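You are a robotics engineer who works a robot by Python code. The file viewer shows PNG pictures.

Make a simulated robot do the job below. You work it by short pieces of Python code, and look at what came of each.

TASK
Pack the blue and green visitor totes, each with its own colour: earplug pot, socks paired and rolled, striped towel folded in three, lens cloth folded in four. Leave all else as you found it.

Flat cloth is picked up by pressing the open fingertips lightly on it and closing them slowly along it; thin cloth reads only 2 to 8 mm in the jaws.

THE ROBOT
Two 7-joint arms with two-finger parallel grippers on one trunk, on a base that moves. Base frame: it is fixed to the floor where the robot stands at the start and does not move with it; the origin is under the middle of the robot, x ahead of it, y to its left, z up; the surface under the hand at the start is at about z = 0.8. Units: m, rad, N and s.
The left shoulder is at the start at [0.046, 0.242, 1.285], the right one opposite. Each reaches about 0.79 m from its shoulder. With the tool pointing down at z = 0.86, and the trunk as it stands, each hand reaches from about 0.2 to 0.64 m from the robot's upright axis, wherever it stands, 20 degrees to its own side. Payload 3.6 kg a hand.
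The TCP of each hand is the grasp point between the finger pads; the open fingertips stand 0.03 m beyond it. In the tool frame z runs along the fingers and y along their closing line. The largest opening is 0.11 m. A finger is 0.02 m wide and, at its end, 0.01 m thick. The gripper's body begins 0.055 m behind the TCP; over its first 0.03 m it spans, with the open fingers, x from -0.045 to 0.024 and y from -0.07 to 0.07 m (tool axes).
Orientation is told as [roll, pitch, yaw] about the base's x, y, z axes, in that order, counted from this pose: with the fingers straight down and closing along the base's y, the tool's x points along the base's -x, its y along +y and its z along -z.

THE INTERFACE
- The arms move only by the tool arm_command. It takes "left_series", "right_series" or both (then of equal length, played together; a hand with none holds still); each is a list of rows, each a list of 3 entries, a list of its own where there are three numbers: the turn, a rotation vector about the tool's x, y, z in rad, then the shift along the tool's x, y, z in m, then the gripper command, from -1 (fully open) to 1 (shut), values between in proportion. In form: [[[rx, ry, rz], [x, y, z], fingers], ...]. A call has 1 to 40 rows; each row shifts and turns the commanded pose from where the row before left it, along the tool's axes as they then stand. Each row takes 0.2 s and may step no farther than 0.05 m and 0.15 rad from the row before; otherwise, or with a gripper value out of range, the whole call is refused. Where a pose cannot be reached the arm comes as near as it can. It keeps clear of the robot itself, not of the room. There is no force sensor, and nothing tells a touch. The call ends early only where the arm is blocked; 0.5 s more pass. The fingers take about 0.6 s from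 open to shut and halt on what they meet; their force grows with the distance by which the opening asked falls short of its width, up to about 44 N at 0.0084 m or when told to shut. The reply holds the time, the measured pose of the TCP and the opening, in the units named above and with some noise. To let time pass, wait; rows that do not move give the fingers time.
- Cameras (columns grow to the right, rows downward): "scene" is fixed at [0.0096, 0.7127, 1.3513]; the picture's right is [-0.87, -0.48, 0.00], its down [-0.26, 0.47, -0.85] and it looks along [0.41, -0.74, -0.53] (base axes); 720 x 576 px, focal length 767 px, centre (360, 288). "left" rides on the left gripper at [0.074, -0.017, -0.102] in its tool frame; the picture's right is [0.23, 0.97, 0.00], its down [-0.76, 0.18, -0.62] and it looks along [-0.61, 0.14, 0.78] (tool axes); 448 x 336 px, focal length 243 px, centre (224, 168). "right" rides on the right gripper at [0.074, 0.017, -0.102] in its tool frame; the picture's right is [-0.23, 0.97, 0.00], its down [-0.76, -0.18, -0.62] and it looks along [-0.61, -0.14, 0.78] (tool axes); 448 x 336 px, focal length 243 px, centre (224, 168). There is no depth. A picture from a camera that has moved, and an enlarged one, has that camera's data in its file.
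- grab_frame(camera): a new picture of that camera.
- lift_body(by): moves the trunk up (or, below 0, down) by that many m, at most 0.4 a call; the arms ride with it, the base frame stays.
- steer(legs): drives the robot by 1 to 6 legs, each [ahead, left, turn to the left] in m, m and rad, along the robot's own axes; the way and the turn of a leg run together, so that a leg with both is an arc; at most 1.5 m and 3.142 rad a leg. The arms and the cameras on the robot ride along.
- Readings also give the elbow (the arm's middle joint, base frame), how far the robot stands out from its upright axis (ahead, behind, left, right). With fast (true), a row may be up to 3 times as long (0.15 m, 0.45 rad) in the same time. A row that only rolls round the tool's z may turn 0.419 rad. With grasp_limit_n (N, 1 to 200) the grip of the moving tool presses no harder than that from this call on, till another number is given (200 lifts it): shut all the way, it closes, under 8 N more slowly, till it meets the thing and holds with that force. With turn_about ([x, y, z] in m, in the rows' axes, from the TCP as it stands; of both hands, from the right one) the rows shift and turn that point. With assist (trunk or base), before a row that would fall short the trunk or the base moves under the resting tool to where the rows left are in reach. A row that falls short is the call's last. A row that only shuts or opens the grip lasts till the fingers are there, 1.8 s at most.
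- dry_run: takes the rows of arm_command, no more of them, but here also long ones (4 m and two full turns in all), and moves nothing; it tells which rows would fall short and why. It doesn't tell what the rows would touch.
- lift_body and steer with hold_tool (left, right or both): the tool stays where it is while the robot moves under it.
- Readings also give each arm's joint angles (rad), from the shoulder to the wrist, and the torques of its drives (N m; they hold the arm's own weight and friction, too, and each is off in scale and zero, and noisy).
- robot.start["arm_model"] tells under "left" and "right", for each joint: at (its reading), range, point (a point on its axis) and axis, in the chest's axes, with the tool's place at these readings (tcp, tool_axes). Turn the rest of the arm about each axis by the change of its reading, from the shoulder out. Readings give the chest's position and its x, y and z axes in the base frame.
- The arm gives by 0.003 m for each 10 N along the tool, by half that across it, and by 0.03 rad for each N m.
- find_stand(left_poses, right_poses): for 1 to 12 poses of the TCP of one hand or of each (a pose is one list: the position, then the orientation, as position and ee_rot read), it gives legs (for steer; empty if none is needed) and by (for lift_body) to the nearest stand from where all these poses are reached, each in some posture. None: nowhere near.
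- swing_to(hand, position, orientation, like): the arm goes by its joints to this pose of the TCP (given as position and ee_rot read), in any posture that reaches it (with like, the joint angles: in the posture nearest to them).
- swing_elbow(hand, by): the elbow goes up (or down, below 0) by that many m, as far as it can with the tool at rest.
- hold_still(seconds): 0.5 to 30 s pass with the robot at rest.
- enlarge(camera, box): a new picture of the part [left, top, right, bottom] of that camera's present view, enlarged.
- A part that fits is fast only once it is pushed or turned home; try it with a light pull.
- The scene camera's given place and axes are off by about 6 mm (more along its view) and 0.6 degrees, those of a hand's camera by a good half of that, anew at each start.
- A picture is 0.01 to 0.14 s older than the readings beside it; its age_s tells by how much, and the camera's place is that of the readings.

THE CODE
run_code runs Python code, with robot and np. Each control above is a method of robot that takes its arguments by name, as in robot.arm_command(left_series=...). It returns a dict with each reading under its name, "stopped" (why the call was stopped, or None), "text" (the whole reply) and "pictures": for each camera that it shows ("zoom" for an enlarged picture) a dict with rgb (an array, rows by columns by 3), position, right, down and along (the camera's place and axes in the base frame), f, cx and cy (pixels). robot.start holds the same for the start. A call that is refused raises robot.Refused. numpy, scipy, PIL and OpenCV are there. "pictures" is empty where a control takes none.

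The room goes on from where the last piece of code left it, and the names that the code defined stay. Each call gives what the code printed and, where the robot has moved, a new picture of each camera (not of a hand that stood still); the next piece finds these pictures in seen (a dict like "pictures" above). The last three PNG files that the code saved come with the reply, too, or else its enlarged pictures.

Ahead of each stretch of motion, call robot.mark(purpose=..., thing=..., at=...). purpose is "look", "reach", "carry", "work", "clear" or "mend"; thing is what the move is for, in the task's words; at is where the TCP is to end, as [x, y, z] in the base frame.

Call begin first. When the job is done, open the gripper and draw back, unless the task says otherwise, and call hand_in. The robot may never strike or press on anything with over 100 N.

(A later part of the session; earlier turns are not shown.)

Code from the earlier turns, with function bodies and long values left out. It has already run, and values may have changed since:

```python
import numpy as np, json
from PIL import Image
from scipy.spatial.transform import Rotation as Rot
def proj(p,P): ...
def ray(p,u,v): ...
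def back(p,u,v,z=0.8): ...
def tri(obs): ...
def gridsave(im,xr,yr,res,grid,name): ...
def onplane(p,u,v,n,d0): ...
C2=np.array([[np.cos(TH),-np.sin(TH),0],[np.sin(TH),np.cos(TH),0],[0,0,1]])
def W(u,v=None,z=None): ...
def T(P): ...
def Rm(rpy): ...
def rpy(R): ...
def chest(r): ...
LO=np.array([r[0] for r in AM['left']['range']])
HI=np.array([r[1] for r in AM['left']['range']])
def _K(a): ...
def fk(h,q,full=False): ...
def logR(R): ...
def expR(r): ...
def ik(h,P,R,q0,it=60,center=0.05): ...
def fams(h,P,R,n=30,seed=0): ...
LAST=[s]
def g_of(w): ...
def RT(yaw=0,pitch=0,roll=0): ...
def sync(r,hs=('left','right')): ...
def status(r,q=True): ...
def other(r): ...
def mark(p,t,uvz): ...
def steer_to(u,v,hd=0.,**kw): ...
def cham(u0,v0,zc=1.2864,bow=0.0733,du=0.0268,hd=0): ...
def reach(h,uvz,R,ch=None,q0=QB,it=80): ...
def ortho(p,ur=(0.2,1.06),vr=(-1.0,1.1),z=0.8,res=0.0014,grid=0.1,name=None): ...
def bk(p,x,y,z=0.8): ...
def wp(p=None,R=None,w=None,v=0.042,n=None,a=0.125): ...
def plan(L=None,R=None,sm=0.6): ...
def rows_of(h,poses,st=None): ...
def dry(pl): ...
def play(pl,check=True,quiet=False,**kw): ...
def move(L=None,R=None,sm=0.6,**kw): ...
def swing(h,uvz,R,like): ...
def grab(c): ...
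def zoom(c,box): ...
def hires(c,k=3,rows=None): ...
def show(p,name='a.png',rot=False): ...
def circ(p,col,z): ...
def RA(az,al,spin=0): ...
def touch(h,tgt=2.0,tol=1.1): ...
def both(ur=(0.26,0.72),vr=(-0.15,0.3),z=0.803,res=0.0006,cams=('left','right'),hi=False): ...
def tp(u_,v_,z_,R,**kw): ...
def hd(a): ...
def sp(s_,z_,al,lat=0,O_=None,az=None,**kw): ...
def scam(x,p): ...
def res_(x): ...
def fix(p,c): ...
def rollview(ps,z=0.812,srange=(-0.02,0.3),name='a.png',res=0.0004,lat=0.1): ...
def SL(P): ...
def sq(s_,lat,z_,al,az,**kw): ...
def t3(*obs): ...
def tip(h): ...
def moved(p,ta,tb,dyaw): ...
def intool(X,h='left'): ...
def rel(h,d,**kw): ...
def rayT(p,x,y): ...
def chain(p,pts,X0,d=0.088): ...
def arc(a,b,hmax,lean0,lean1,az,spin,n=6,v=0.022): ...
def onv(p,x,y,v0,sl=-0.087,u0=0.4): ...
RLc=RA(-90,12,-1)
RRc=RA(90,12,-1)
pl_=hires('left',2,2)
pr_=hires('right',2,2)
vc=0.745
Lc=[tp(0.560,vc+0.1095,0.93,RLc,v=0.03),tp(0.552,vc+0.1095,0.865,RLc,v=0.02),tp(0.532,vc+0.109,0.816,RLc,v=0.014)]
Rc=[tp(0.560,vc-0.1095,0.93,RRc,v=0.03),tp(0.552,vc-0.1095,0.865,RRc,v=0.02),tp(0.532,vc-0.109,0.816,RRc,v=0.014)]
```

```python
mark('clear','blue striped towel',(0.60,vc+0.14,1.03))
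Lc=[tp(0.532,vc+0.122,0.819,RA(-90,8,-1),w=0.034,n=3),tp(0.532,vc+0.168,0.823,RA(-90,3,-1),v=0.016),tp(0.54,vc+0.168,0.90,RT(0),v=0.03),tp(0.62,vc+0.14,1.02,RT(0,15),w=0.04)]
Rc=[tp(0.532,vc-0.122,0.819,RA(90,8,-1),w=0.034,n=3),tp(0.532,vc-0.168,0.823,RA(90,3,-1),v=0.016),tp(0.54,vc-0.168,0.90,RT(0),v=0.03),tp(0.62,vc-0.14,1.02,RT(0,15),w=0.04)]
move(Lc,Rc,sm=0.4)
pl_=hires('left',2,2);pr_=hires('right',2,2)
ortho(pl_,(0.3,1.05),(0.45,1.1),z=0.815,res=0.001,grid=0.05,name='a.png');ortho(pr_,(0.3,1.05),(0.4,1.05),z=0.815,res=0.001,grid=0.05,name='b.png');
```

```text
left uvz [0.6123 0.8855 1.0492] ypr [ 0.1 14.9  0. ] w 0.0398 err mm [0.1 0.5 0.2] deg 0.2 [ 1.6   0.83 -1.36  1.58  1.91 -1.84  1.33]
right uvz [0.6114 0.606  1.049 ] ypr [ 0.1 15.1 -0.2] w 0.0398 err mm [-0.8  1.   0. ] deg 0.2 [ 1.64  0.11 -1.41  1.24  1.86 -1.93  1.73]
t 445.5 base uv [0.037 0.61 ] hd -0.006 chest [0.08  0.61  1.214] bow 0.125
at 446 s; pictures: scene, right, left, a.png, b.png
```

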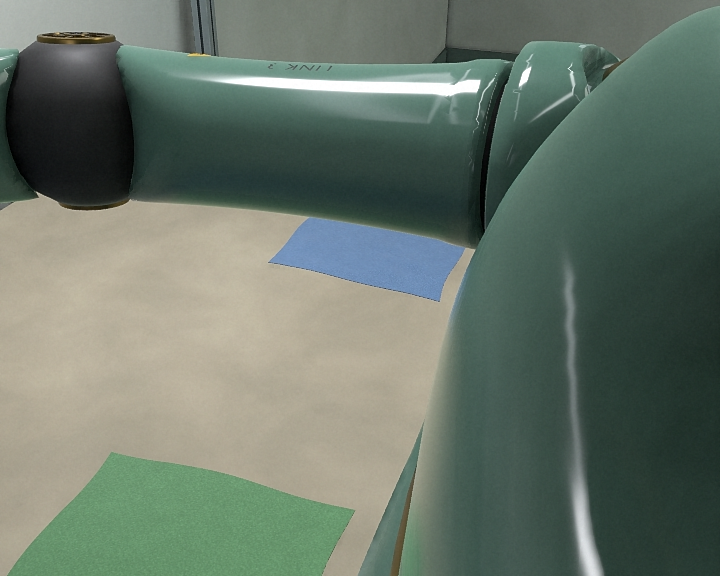

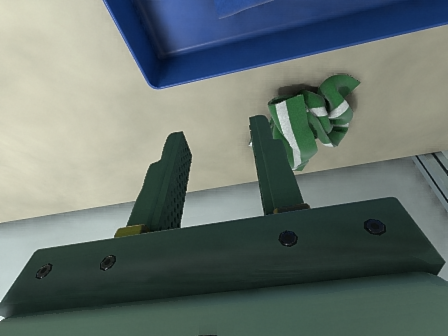

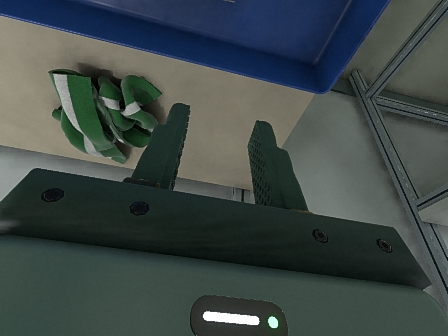

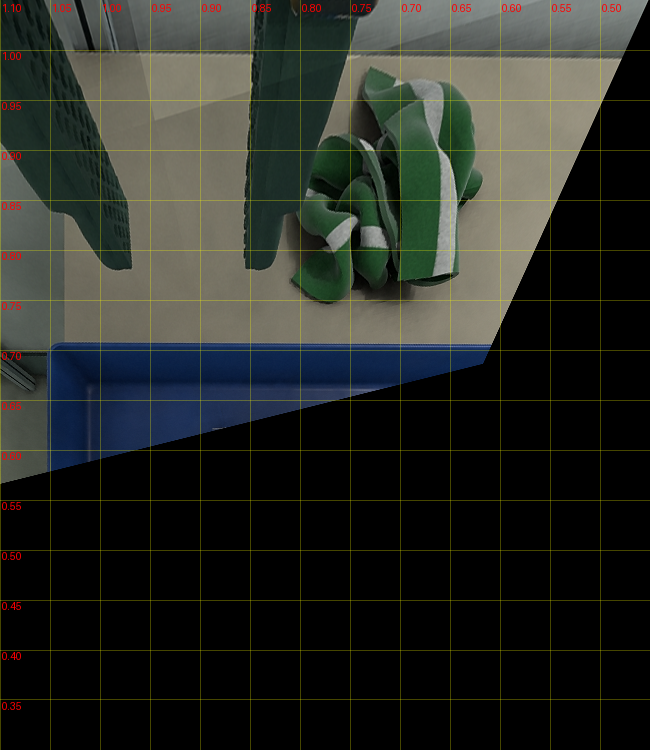

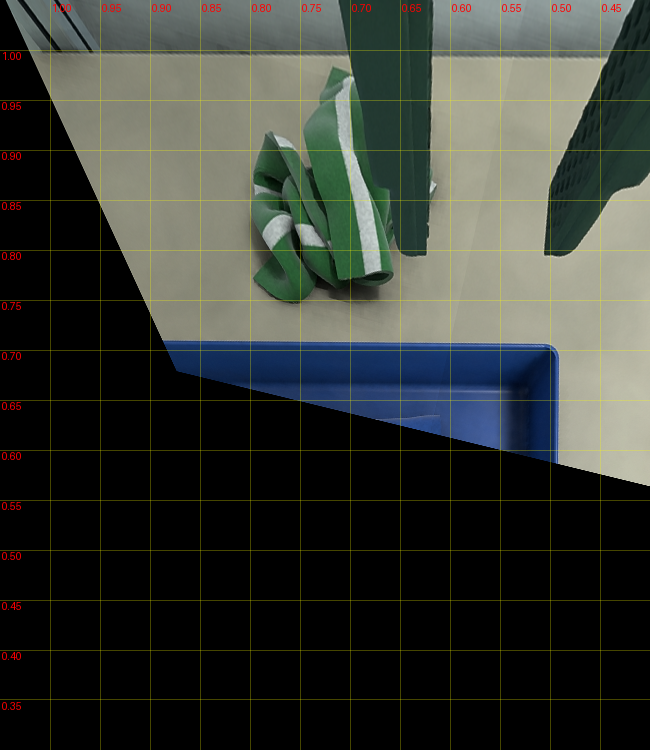

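```python
zl=zoom('left',(30,55,180,168));zr=zoom('right',(235,62,385,175))
def big(p,name,k=2,grid=50):
    im=Image.fromarray(p['rgb']).resize((p['rgb'].shape[1]*k,p['rgb'].shape[0]*k),Image.BICUBIC)
    from PIL import ImageDraw
    d=ImageDraw.Draw(im)
    for x in range(0,p['rgb'].shape[1],grid): d.line([(x*k,0),(x*k,8)],fill='yellow');d.text((x*k+2,8),str(x),fill='red')
    for y in range(0,p['rgb'].shape[0],grid): d.line([(0,y*k),(8,y*k)],fill='yellow');d.text((10,y*k),str(y),fill='red')
    im.save(name)
big(zl,'a.png');big(zr,'b.png')
```

```text
at 446 s; pictures: a.png, b.png
```

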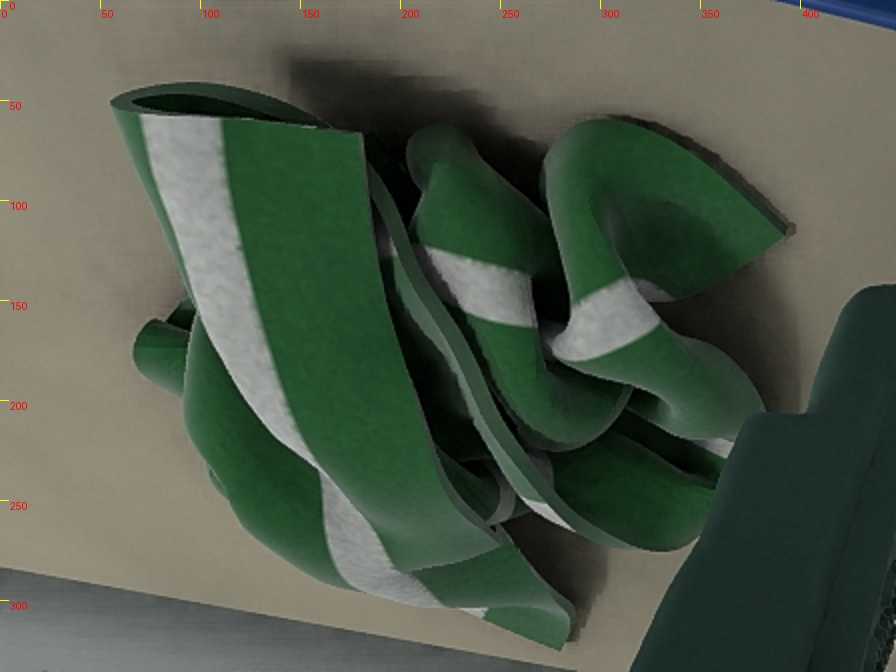

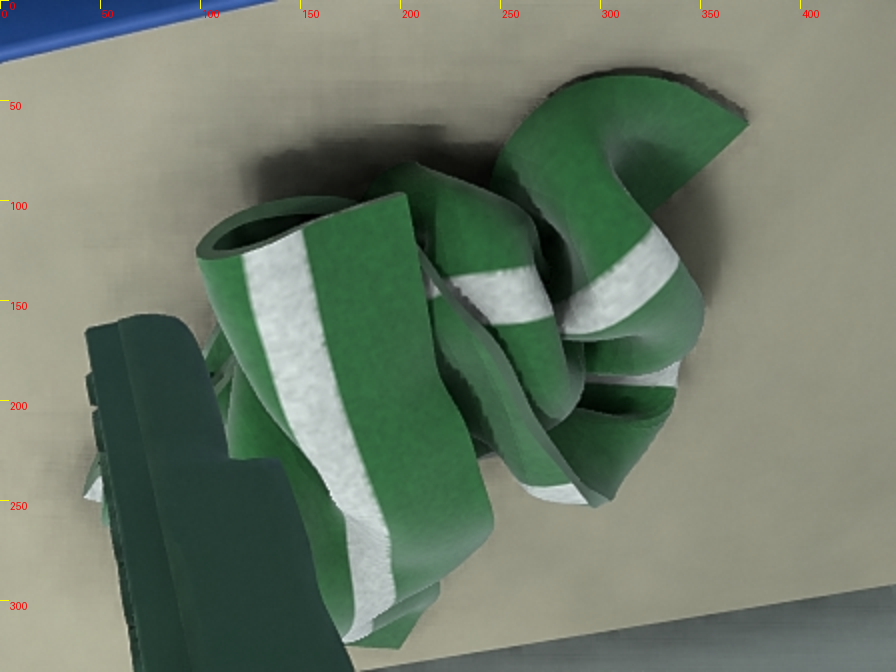

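```python
for n,a,b in[('A',(182,66),(203,96)),('B',(394,115),(374,62)),('C',(281,325),(200,324)),('stripeA in',(110,58),(152,115)),('stripeA out',(71,57),(121,127)),('loop',(56,52),(98,126)),('short edge bend',(249,271),(246,260))]:
    print(n,t3((zl,*a),(zr,*b)))
print(robot.find_stand(left_poses=[list(W(0.96,0.72,0.85))+list(rpy(RT(0,45)))],right_poses=[list(W(0.77,0.70,0.88))+list(rpy(RT(0,20)))])['text'][:400])
```

```text
A (array([0.7609, 0.7091, 0.8259]), [[-0.2, 1.3], [-0.1, -1.3]])
B (array([0.7851, 0.8062, 0.7981]), [[-0.4, 2.0], [-0.0, -2.1]])
C (array([1.0095, 0.7231, 0.7973]), [[-0.1, 0.6], [-0.1, -0.6]])
stripeA in (array([0.757 , 0.6816, 0.8364]), [[-0.2, 1.5], [-0.1, -1.4]])
stripeA out (array([0.7581, 0.6657, 0.8397]), [[-0.1, 0.6], [-0.0, -0.6]])
loop (array([0.7614, 0.6552, 0.8331]), [[0.1, -1.5], [0.2, 1.4]])
short edge bend (array([0.8758, 0.7337, 0.8494]), [[0.9, -4.9], [0.9, 4.8]])
legs: None
by: None
at 446 s; pictures: scene
```

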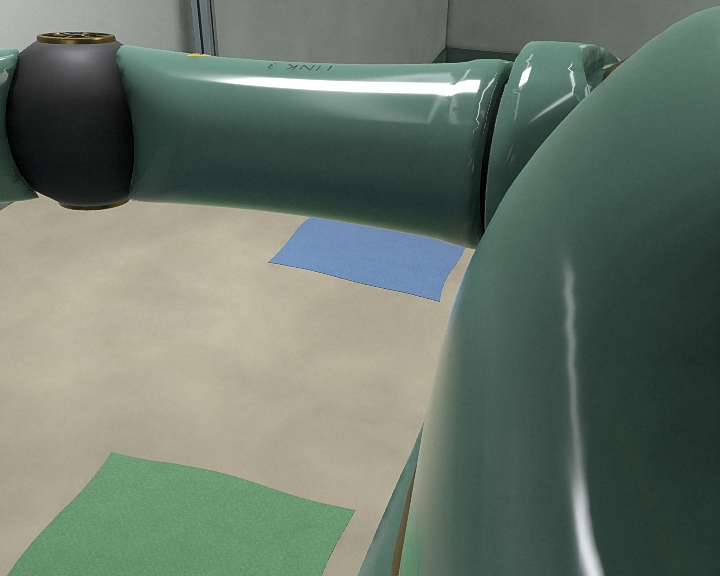

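```python
ortho(zl,(0.72,0.88),(0.70,0.86),z=0.803,res=0.00025,grid=0.02,name='a.png');ortho(zr,(0.72,0.88),(0.70,0.86),z=0.803,res=0.00025,grid=0.02,name='b.png')
def chest_at(dz,u0=None,v0=None):
    "rough chest pose for a trunk dz below the start height"
    b=LAST[0]['robot x, y, heading'];uv=T([b[0],b[1],0])
    u0=uv[0] if u0 is None else u0;v0=uv[1] if v0 is None else v0
    bow=0.075-0.71*dz
    return W(u0+0.026-0.255*dz,v0,1.283+dz),C2@Rot.from_euler('y',bow).as_matrix()
def RL2(az1,a1,az2,a2,spin):
    ax=lambda az:W(np.sin(np.radians(az)),-np.cos(np.radians(az)),0)
    return expR(ax(az1)*np.radians(a1)+ax(az2)*np.radians(a2))@RT(spin)
q0=np.array(LAST[0]['left_joint angles'])
for dz in(-0.07,-0.14,-0.2):
  for a1 in(15,25,35):
    R=RL2(45,a1,-45,6,-135);a=tp(0.783,0.785,0.802,R)
    q,e,m=reach('left',a['p'],R,ch=chest_at(dz),q0=np.r_[q0[:6],-0.8]);print(dz,a1,q.round(2),round(e,4),round(m,2))
print(LO,HI)
```

```text
-0.07 15 [ 1.14  0.53 -1.32  1.48  1.17 -1.7  -0.91] 0.2228 0.94
-0.07 25 [ 1.35 -0.27 -1.37  0.13  1.2  -0.97 -1.78] 0.2134 0.09
-0.07 35 [ 1.3  -0.09 -1.46  0.28  0.96 -1.08 -1.38] 0.0434 0.24
-0.14 15 [ 1.36  0.08 -0.9   0.58  1.07 -1.59 -1.49] 0.046 0.48
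-0.14 25 [ 1.45 -0.06 -1.15  0.3   1.06 -1.34 -1.53] 0.0117 0.27
-0.14 35 [ 1.41 -0.05 -1.24  0.4   0.9  -1.33 -1.35] 0.0 0.35
-0.2 15 [ 1.63 -0.07 -1.08  0.19  1.32 -1.53 -1.64] 0.0017 0.16
-0.2 25 [ 1.54  0.1  -1.23  0.67  1.26 -1.63 -1.3 ] 0.0 0.5
-0.2 35 [ 1.5   0.14 -1.29  0.84  1.1  -1.66 -1.13] 0.0 0.54
[-1.1519 -0.4014 -2.5656  0.0349 -2.8623 -2.8623 -3.002 ] [2.9671 2.5656 2.5656 2.5133 2.8623 2.8623 3.002 ]
at 446 s; pictures: a.png, b.png
```

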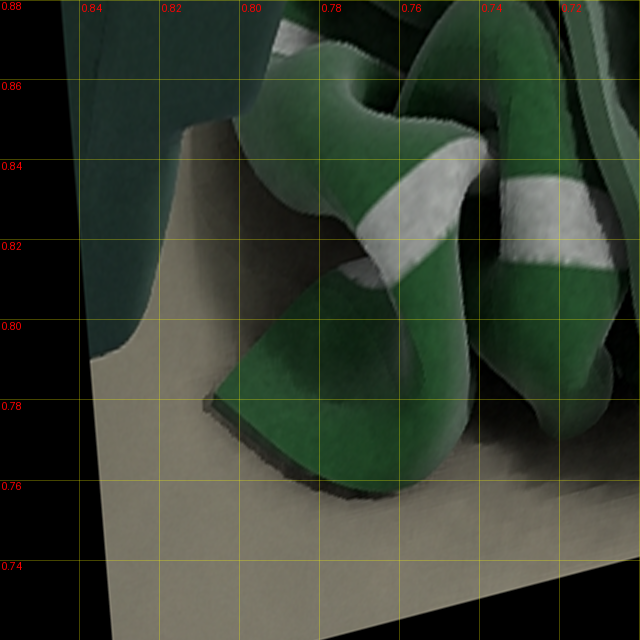

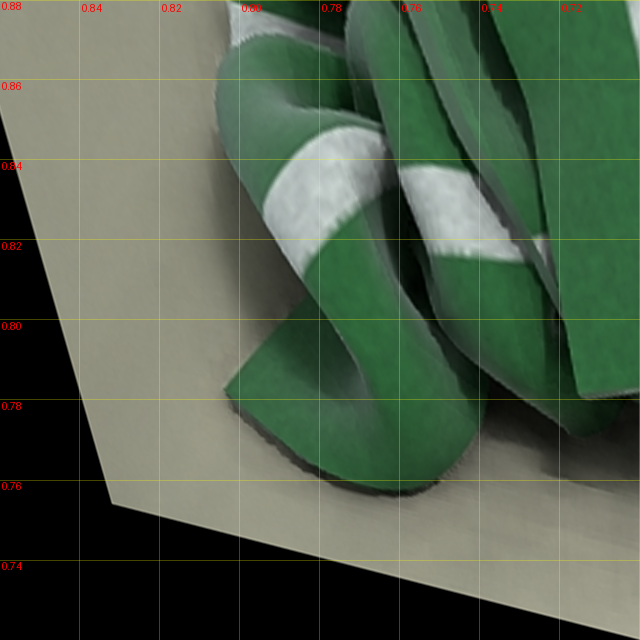

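```python
RB=RL2(5,22,-85,6,-175)
La=[tp(0.76,0.805,0.995,RB,w=0.036,a=0.14)]
pl=plan(La);print(dry(pl))
q0=np.array(LAST[0]['left_joint angles'])
for (P,Q,g) in pl['left'][::3]+[pl['left'][-1]]:
    q0,e,m=reach('left',T(P),Q,q0=q0);print(q0.round(2),round(e,4),round(m,2))
a=tp(0.786,0.795,0.802,RB)
for dz in(-0.17,-0.2,-0.22):
    q,e,m=reach('left',a['p'],RB,ch=chest_at(dz),q0=q0);print(dz,q.round(2),round(e,4),round(m,2))
```

```text
every row is in reach
[ 1.62  0.82 -1.4   1.57  1.9  -1.81  1.26] 0.0 0.94
[ 1.6   0.75 -1.38  1.5   1.85 -1.81  0.84] 0.0 1.01
[ 1.58  0.69 -1.35  1.43  1.79 -1.8   0.4 ] 0.0 1.07
[ 1.55  0.62 -1.31  1.35  1.72 -1.77 -0.06] 0.0 1.02
[ 1.52  0.56 -1.26  1.26  1.65 -1.74 -0.53] 0.0 0.96
[ 1.49  0.49 -1.2   1.15  1.59 -1.7  -1.02] 0.0 0.89
[ 1.48  0.41 -1.13  1.01  1.54 -1.67 -1.53] 0.0 0.81
[ 1.49  0.31 -1.07  0.83  1.5  -1.62 -2.07] 0.0 0.71
[ 1.49  0.29 -1.06  0.8   1.5  -1.61 -2.15] 0.0 0.69
-0.17 [ 1.45  0.21 -1.11  0.64  1.39 -1.36 -2.28] 0.0 0.61
-0.2 [ 1.49  0.27 -1.11  0.8   1.42 -1.48 -2.17] 0.0 0.67
-0.22 [ 1.52  0.31 -1.11  0.88  1.46 -1.54 -2.11] 0.0 0.71
at 446 s; pictures: scene
```

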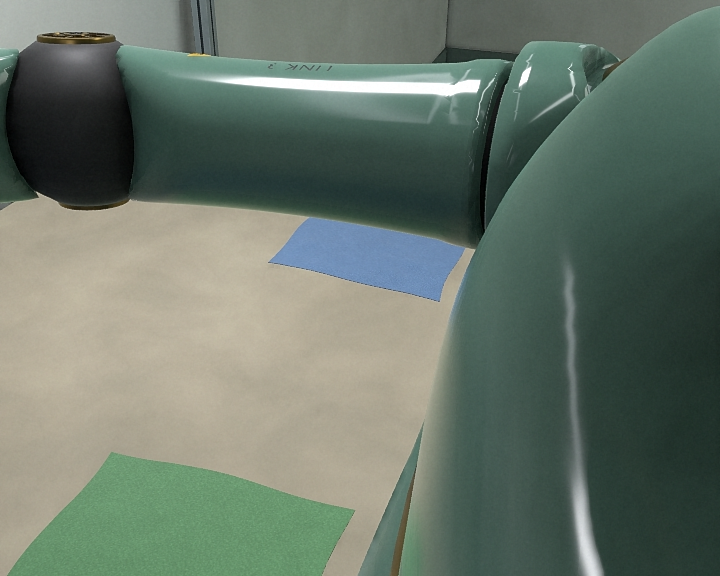

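```python
print(tip('left'),tip('right'),LAST[0]['t'])
RB=RL2(5,20,-85,6,-175)
mark('reach','green striped towel',(0.776,0.798,0.832))
move([tp(0.765,0.805,0.995,RB,w=0.036,a=0.14)])
pA=hires('left',2,2);show(pA,'c.png')
other(robot.lift_body(by=-0.11,hold_tool='right'))
pB=hires('left',2,2)
ortho(pB,(0.72,0.88),(0.70,0.86),z=0.803,res=0.00025,grid=0.02,name='a.png');
```

```text
[0.62  0.885 1.02 ] [0.62  0.605 1.02 ] 445.5
left uvz [0.7544 0.8073 1.0231] ypr [-173.7  -19.9    6.3] w 0.0369 err mm [-0.1  0.1  0.1] deg 0.2 [ 1.54  0.24 -1.13  0.65  1.57 -1.59 -2.22]
right uvz [0.6124 0.6059 1.0492] ypr [ 0.1 15.1 -0.2] w 0.0398 err mm [0.2 0.9 0.2] deg 0.2 [ 1.64  0.1  -1.41  1.24  1.86 -1.93  1.72]
t 450.6 base uv [0.037 0.61 ] hd -0.006 chest [0.08  0.61  1.214] bow 0.124
left uvz [0.7543 0.8077 0.9135] ypr [-174.   -19.9    6.5] w 0.0369 err mm [0. 0. 0.] deg 0.0 [ 1.45  0.33 -0.81  1.05  1.44 -1.88 -1.99]
right uvz [0.6125 0.6059 1.0502] ypr [-0.  15.1 -0.2] w 0.0398 err mm [0. 0. 0.] deg 0.0 [ 1.97  0.13 -1.36  1.34  2.18 -2.16  1.94]
t 452.9 base uv [0.037 0.61 ] hd -0.006 chest [0.119 0.61  1.103] bow 0.233
at 453 s; pictures: scene, left, c.png, a.png
```

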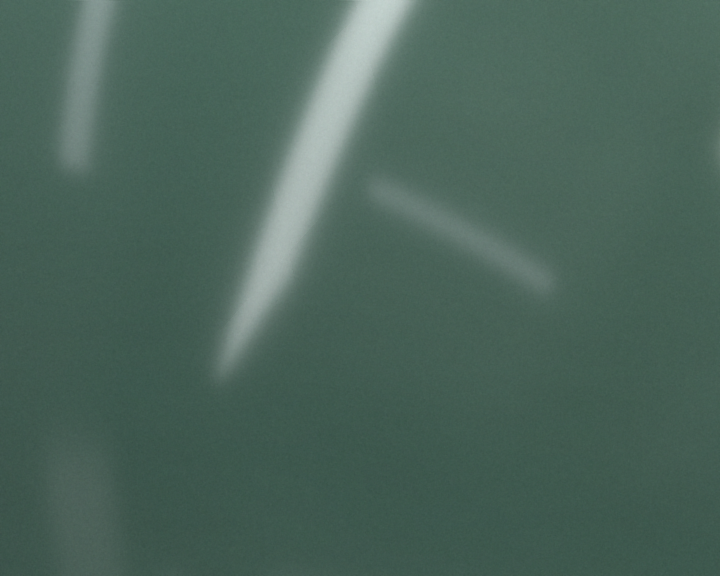

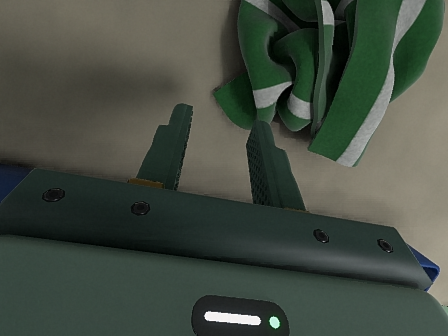

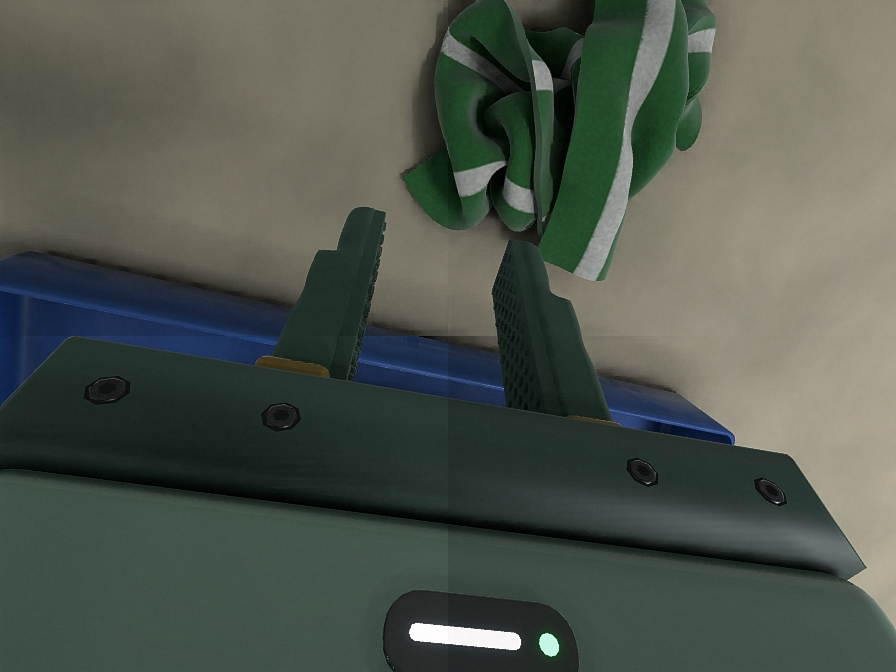

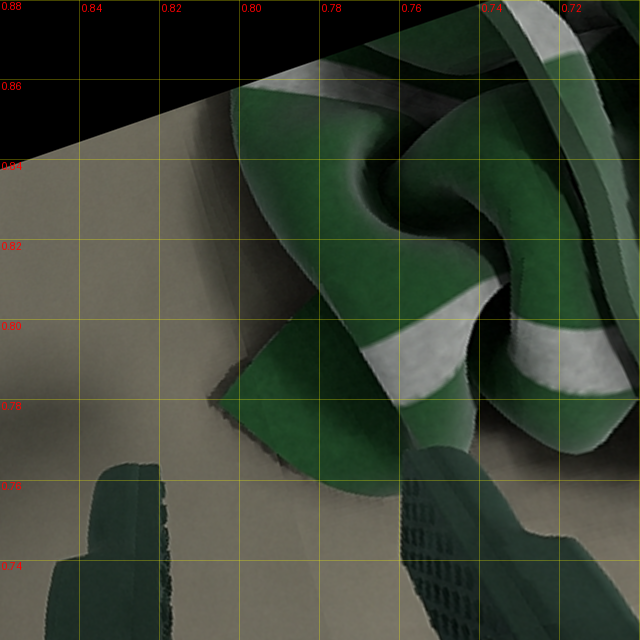

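```python
move([tp(0.781,0.804,0.828,RB,v=0.025),tp(0.7845,0.7965,0.811,RB,v=0.012),tp(0.7845,0.7965,0.8035,RB,v=0.008)],sm=0.3)
show(zoom('left',(160,50,320,170)),'a.png');show(zoom('right',(290,60,400,145)),'b.png')
```

```text
left uvz [0.7741 0.7994 0.8336] ypr [-173.9  -20.3    5.8] w 0.0369 err mm [0.1 0.7 2.1] deg 0.6 [ 1.4   0.23 -0.85  0.8   1.25 -1.59 -2.19]
right uvz [0.6115 0.6059 1.05  ] ypr [-0.  15.1 -0.2] w 0.0398 err mm [-1.  -0.  -0.2] deg 0.0 [ 1.97  0.13 -1.36  1.34  2.18 -2.16  1.94]
t 454.5 base uv [0.037 0.61 ] hd -0.006 chest [0.118 0.61  1.103] bow 0.232
at 454 s; pictures: scene, left, a.png, b.png
```

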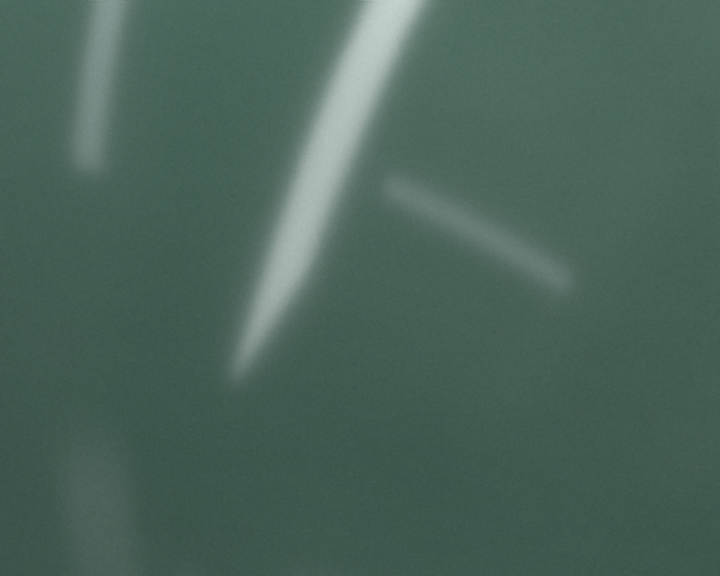

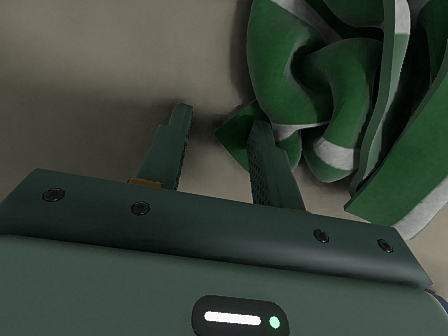

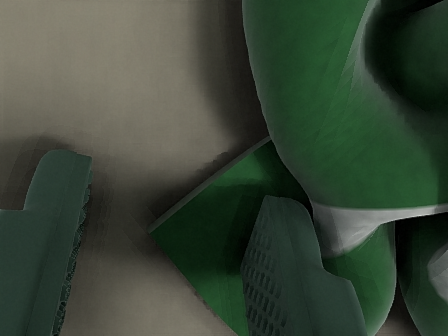

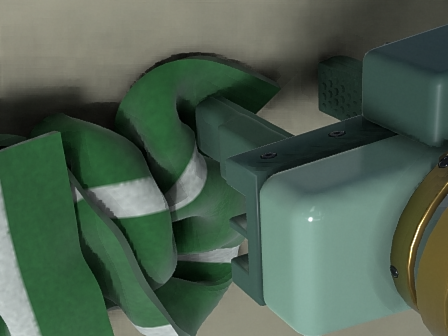

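```python
RB2=RL2(5,20,-85,10,-175)
move([tp(0.7857,0.7815,0.8038,RB2,w=0,n=7)],sm=0,grasp_limit_n=30)
show(zoom('left',(160,50,320,170)),'a.png');show(zoom('right',(290,60,400,145)),'b.png')
```

```text
left uvz [0.7757 0.7863 0.8329] ypr [-172.9  -20.    10.1] w 0.0021 err mm [0.7 0.6 1.4] deg 0.5 [ 1.4   0.22 -0.83  0.78  1.28 -1.55 -2.22]
right uvz [0.6119 0.6057 1.0494] ypr [-0.  15.1 -0.2] w 0.0398 err mm [-0.5 -0.2 -0.8] deg 0.0 [ 1.97  0.13 -1.36  1.34  2.18 -2.16  1.94]
t 456.1 base uv [0.037 0.61 ] hd -0.006 chest [0.119 0.61  1.103] bow 0.233
at 456 s; pictures: scene, left, a.png, b.png
```

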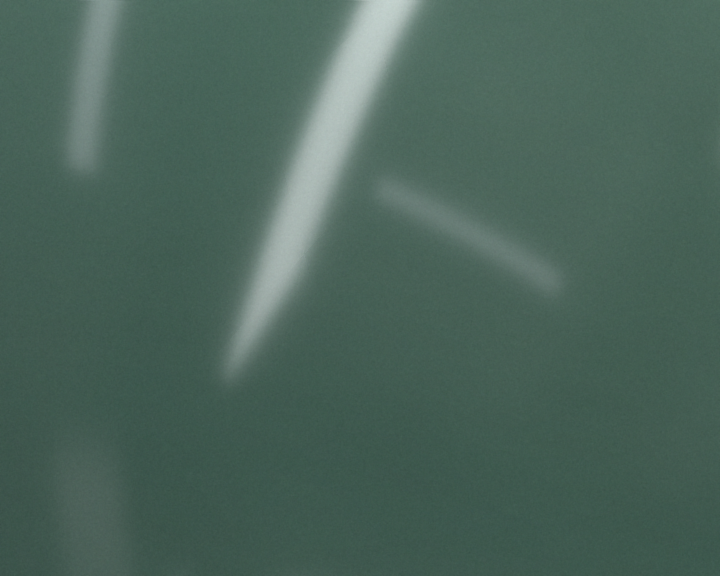

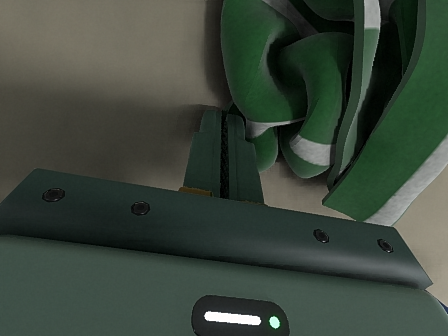

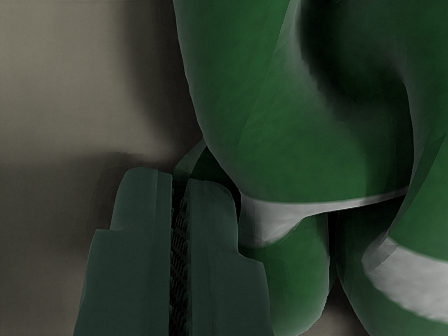

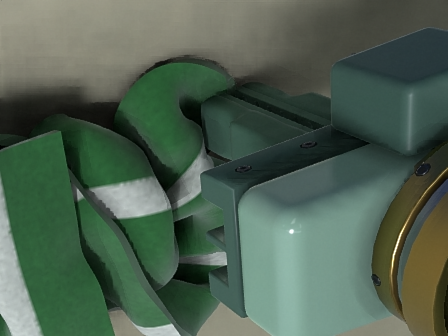

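```python
mark('carry','green striped towel',(0.77,0.79,0.90))
move([tp(0.785,0.786,0.83,RB2,v=0.01),tp(0.782,0.79,0.87,RB2,v=0.015)],sm=0.4)
show(zoom('left',(160,50,320,170)),'a.png');show(zoom('right',(270,50,420,163)),'b.png')
```

```text
left uvz [0.7709 0.7943 0.8974] ypr [-173.3  -19.9   10.1] w 0.0023 err mm [-0.5  0.1 -0.3] deg 0.3 [ 1.46  0.27 -0.78  0.91  1.38 -1.76 -2.11]
right uvz [0.6124 0.6059 1.049 ] ypr [-0.  15.  -0.2] w 0.0398 err mm [-0.1  0.  -1.2] deg 0.1 [ 1.97  0.13 -1.36  1.34  2.18 -2.16  1.94]
t 457.9 base uv [0.037 0.61 ] hd -0.006 chest [0.119 0.61  1.103] bow 0.233
at 458 s; pictures: scene, left, a.png, b.png
```

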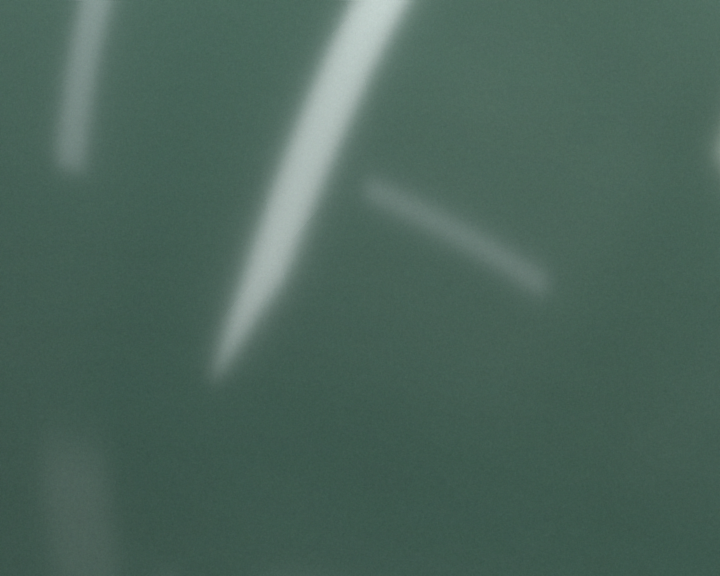

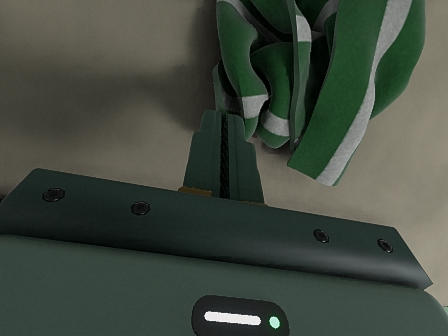

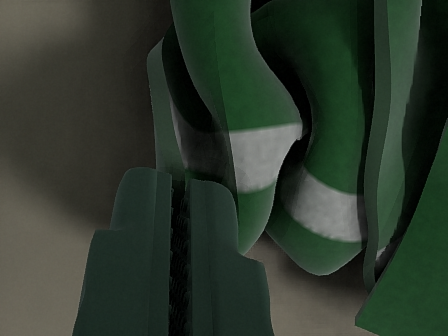

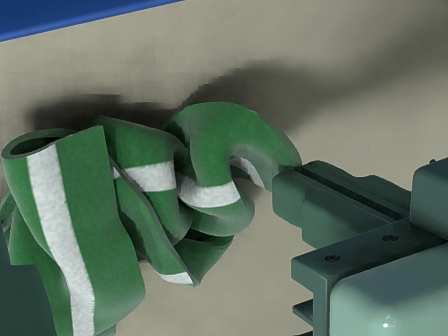

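```python
mark('carry','green striped towel',(0.73,0.76,1.385))
move([tp(0.78,0.785,1.0,RA(-10,28,-145),v=0.022),tp(0.76,0.76,1.18,RA(0,42,-90),v=0.025)],grasp_limit_n=200)
other(robot.lift_body(by=0.18))
print(tip('left'),tip('right'))
```

```text
left uvz [0.7385 0.7588 1.2018] ypr [-89.8  -0.3  41.9] w 0.0021 err mm [-1.4 -1.2 -0.5] deg 0.3 [ 1.89  0.2  -0.73  1.12  1.47 -2.23 -0.23]
right uvz [0.6125 0.6058 1.049 ] ypr [-0.  15.  -0.2] w 0.0398 err mm [-0.  -0.1 -1.2] deg 0.1 [ 1.97  0.13 -1.36  1.34  2.18 -2.16  1.94]
t 462.1 base uv [0.037 0.61 ] hd -0.006 chest [0.119 0.61  1.103] bow 0.233
left uvz [0.7397 0.7588 1.3801] ypr [-90.   -0.3  42.1] w 0.0021 err mm [0. 0. 0.] deg 0.0 [ 1.81  0.02 -0.58  0.65  1.09 -1.91 -0.63]
right uvz [0.6128 0.6057 1.2277] ypr [-0.  15.2 -0.2] w 0.0398 err mm [0. 0. 0.] deg 0.0 [ 1.87  0.03 -1.5   1.02  2.14 -1.97  1.62]
t 464.9 base uv [0.037 0.61 ] hd -0.006 chest [0.063 0.61  1.283] bow 0.076
[0.7598 0.7589 1.3578] [0.6206 0.6056 1.1987]
at 465 s; pictures: scene, right, left
```

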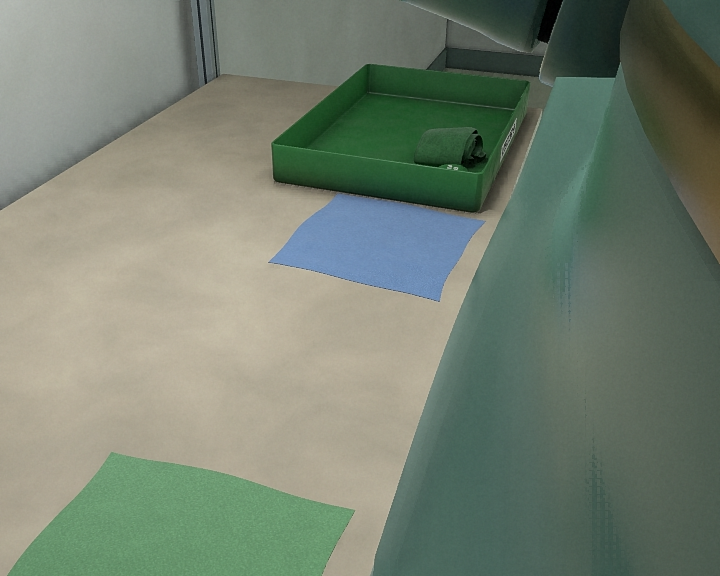

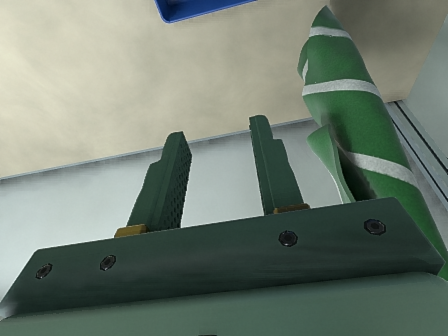

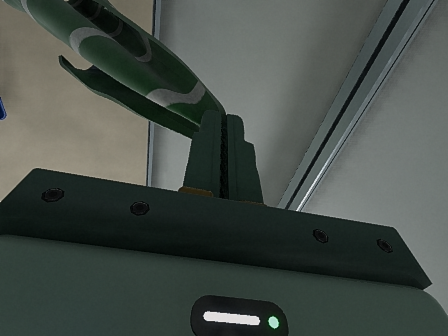

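```python
zl=zoom('left',(20,0,240,165));zr=zoom('right',(250,70,440,212));zr2=zoom('right',(260,0,400,105))
big(zl,'a.png');big(zr,'b.png');big(zr2,'c.png')
```

```text
at 467 s; pictures: a.png, b.png, c.png
```

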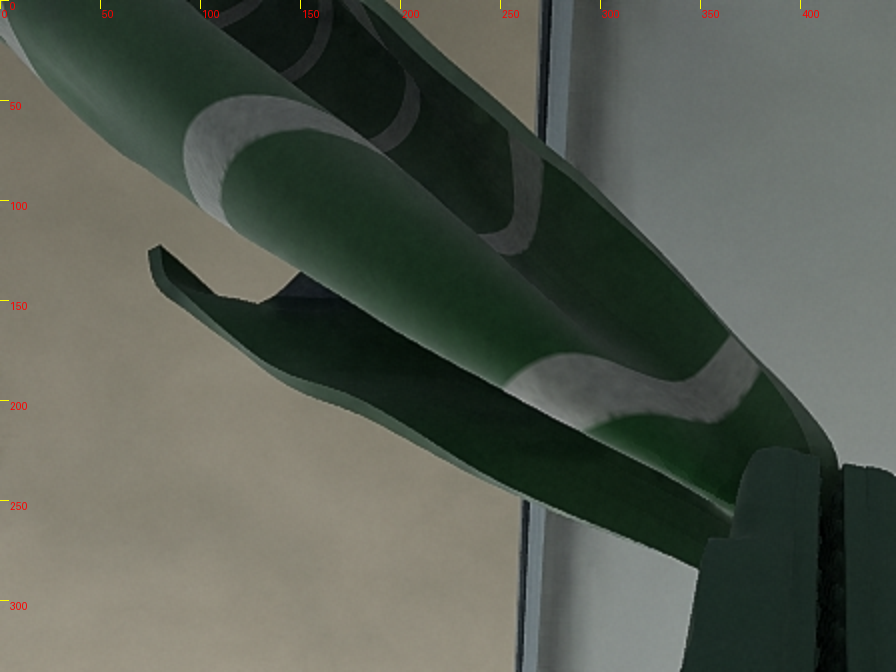

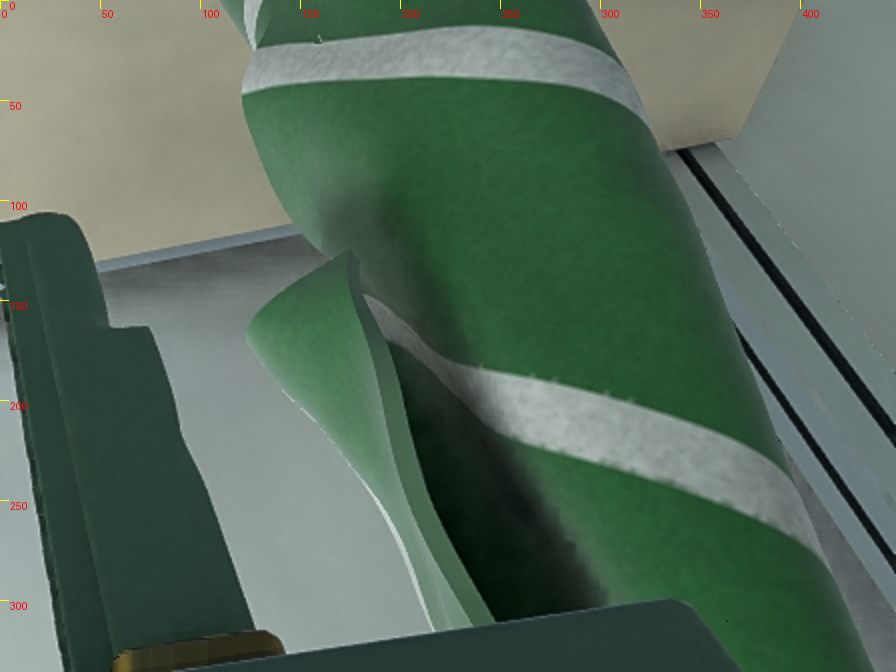

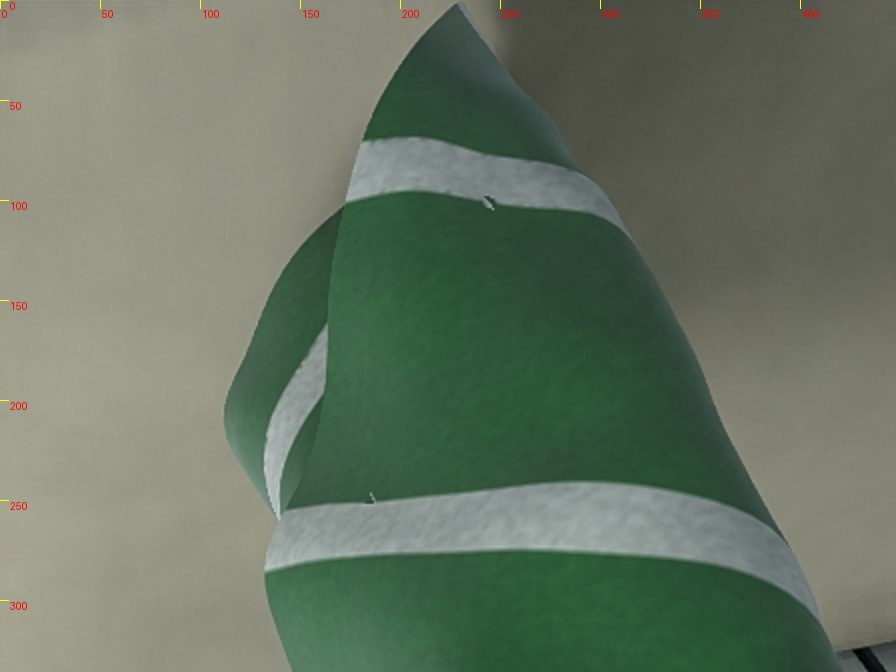

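```python
print('D',t3((zl,78,124),(zr,174,127)))
def match(pa,ptsa,pb,polyb):
    "for points on a curve in picture a find the best matching point on a polyline in picture b"
    polyb=np.array(polyb,float);S=np.concatenate([np.linspace(polyb[i],polyb[i+1],30) for i in range(len(polyb)-1)])
    for a in ptsa:
        best=None
        for s in S:
            X,e=tri([(pa,*a),(pb,*s)]);c=np.abs(np.array(e)).sum()
            if best is None or c<best[0]: best=(c,T(X).round(4),s.round(0))
        print(a,best[1],best[2],round(best[0],1))
print('short edge');match(zl,[(80,142),(110,162),(150,193),(180,205),(230,234),(260,250)],zr,[(174,127),(177,150),(192,190),(202,230),(215,265),(240,312)])
print('long edge');match(zl,[(93,135),(107,147),(130,152),(145,142)],zr,[(174,127),(150,142),(130,156),(123,167),(135,188)])
print(T(zl['position']),T(zr['position']),tip('left'))
```

```text
D (array([0.7343, 0.7085, 1.0986]), [[-0.3, -0.2], [-0.2, 0.3]])
short edge
(80, 142) [0.7299 0.7044 1.1159] [177. 148.] 0.1
(110, 162) [0.736  0.7045 1.1458] [195. 204.] 0.3
(150, 193) [0.7413 0.7051 1.188 ] [228. 289.] 0.0
(180, 205) [0.7495 0.7056 1.198 ] [240. 312.] 24.9
(230, 234) [0.7634 0.7003 1.2031] [240. 312.] 103.4
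(260, 250) [0.7715 0.6977 1.2076] [240. 312.] 148.0
long edge
(93, 135) [0.7416 0.7012 1.0967] [157. 138.] 0.5
(107, 147) [0.7485 0.6933 1.0961] [140. 149.] 0.1
(130, 152) [0.7629 0.6877 1.0914] [125. 163.] 0.0
(145, 142) [0.7761 0.6901 1.0812] [124. 165.] 0.2
[0.657  0.8316 1.4479] [0.5123 0.6262 1.3048] [0.7598 0.7589 1.3578]
at 467 s; pictures: none, as the robot has not moved
```

```python
mark('carry','green striped towel',(0.67,0.10,1.385))
steer_to(0.035,0.045)
print(tip('left'),tip('right'))
RLh2=RA(15,38,-40)
Lm=[tp(0.70,0.10,1.358,RLh2,v=0.02,a=0.08)]
Rm_=[tp(0.585,-0.005,1.135,RA(20,66,20),w=0.04,v=0.02)]
pl=plan(Lm,Rm_);print(dry(pl))
for h in pl:
    q0=np.array(LAST[0][h+'_joint angles'])
    for (P,Q,g) in pl[h][::4]+[pl[h][-1]]:
        q0,e,m=reach(h,T(P),Q,q0=q0);print(h,q0.round(2),round(e,4),round(m,2))
```

```text
left uvz [0.7353 0.2048 1.3813] ypr [-89.8  -0.3  42.1] w 0.0021 err mm [0. 0. 0.] deg 0.0 [ 1.81  0.02 -0.58  0.65  1.1  -1.91 -0.63]
right uvz [0.6094 0.0506 1.2288] ypr [ 0.2 15.1 -0.2] w 0.0398 err mm [0. 0. 0.] deg 0.0 [ 1.87  0.03 -1.5   1.01  2.15 -1.97  1.62]
t 471.1 base uv [0.037 0.052] hd 0.0 chest [0.059 0.053 1.283] bow 0.075
[0.7554 0.205  1.359 ] [0.6172 0.0505 1.1998]
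every row is in reach
left [ 1.9   0.11 -1.01  0.66  1.44 -1.79 -0.53] 0.0 0.51
left [ 1.96  0.05 -1.18  0.7   1.56 -1.85 -0.06] 0.0 0.46
left [ 2.   -0.06 -1.24  0.62  1.62 -1.94  0.34] 0.0 0.34
left [ 2.03 -0.16 -1.24  0.51  1.64 -1.98  0.54] 0.0 0.24
right [ 1.83  0.07 -1.44  1.09  2.07 -1.98  1.65] 0.0 0.47
right [ 1.72  0.34 -1.46  1.65  1.62 -1.72  1.72] 0.0 0.74
right [ 1.33  0.5  -1.24  2.    1.04 -1.66  1.63] 0.0 0.51
right [ 1.    0.55 -1.04  2.13  0.66 -1.5   1.39] 0.0 0.39
at 471 s; pictures: scene, right, left
```

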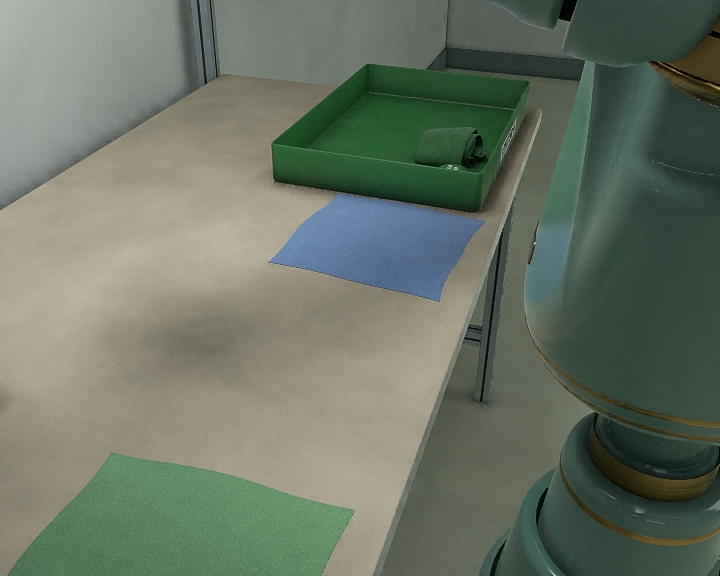

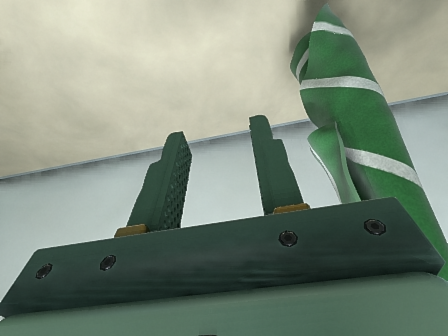

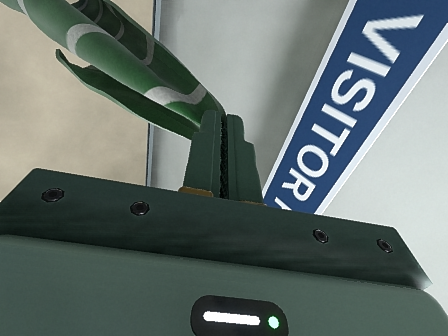

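```python
ps=grab('scene')
for rot,(u_,v_),lean in[(25,(0.64,0.10),42),(35,(0.62,0.12),42),(45,(0.62,0.14),42),(35,(0.66,0.12),42)]:
    R=RA(rot,lean,-90+rot);a=tp(u_,v_,1.35,R)
    q,e,m=reach('left',a['p'],R,q0=np.array(LAST[0]['left_joint angles']))
    c,s=np.cos(np.radians(rot)),np.sin(np.radians(rot));d=np.array([-0.028,-0.054]);D=np.array([u_+c*d[0]-s*d[1],v_+s*d[0]+c*d[1],1.105])
    az=-28+rot;RR=RA(az,70,az);b=tp(*(D-0.07*hd(az)+[0,0,0.025]),RR)
    q2,e2,m2=reach('right',b['p'],RR,q0=np.array([1.0,.55,-1.04,2.13,.66,-1.5,1.39]))
    print(rot,'L',q.round(2),round(e,4),round(m,2),'R',q2.round(2),round(e2,4),round(m2,2),D.round(3),proj(ps,W(D))[0].round(0))
```

```text
25 L [ 2.14  0.02 -1.56  1.04  2.   -2.14  0.54] 0.0 0.42 R [ 0.67 -0.02 -0.9   1.97  0.12 -1.95  1.45] 0.0 0.38 [0.637 0.039 1.105] [94. 80.]
35 L [ 2.21  0.02 -1.69  1.08  2.17 -2.23  0.76] 0.0 0.42 R [ 0.71  0.11 -0.94  2.07  0.26 -1.85  1.4 ] 0.0 0.45 [0.628 0.06  1.105] [90. 87.]
45 L [ 2.23 -0.02 -1.76  0.98  2.27 -2.33  0.9 ] 0.0 0.38 R [ 0.84  0.26 -1.    2.06  0.41 -1.64  1.37] 0.0 0.46 [0.638 0.082 1.105] [67. 93.]
35 L [ 2.1  -0.08 -1.54  0.79  1.95 -2.23  0.57] 0.0 0.32 R [ 0.84  0.15 -0.97  1.93  0.32 -1.75  1.45] 0.0 0.55 [0.668 0.06  1.105] [55. 83.]
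at 474 s; pictures: none, as the robot has not moved
```

```python
D=np.array([0.638,0.082,1.105]);az=17
RR=RA(az,70,az)
mark('reach','green striped towel',tuple(D-0.10*hd(az)+[0,0,0.035]))
move([tp(0.62,0.14,1.35,RA(45,42,-45),v=0.016,a=0.08)],[tp(*(D-0.09*hd(az)+[0,0,0.035]),RR,w=0.04,v=0.02)])
import time;time.sleep(1.5)
zl=zoom('left',(20,0,240,165));zr=hires('right',2,2);zs=zoom('scene',(0,0,240,192))
big(zl,'a.png');big(zr,'b.png',k=1,grid=100);big(zs,'c.png',k=1,grid=100)
```

```text
left uvz [0.6055 0.1244 1.3727] ypr [-44.9   0.1  42. ] w 0.0021 err mm [-0.3 -1.4  0.4] deg 0.1 [ 2.25 -0.03 -1.78  0.97  2.29 -2.3   0.89]
right uvz [0.525  0.0469 1.1506] ypr [16.7 70.   0.3] w 0.0398 err mm [ 0.  -0.6  0.3] deg 0.1 [ 1.57  0.42 -1.73  2.15  0.69 -1.69  2.16]
t 477.4 base uv [0.037 0.052] hd 0.0 chest [0.06  0.052 1.282] bow 0.076
at 479 s; pictures: scene, right, left, a.png, b.png, c.png
```

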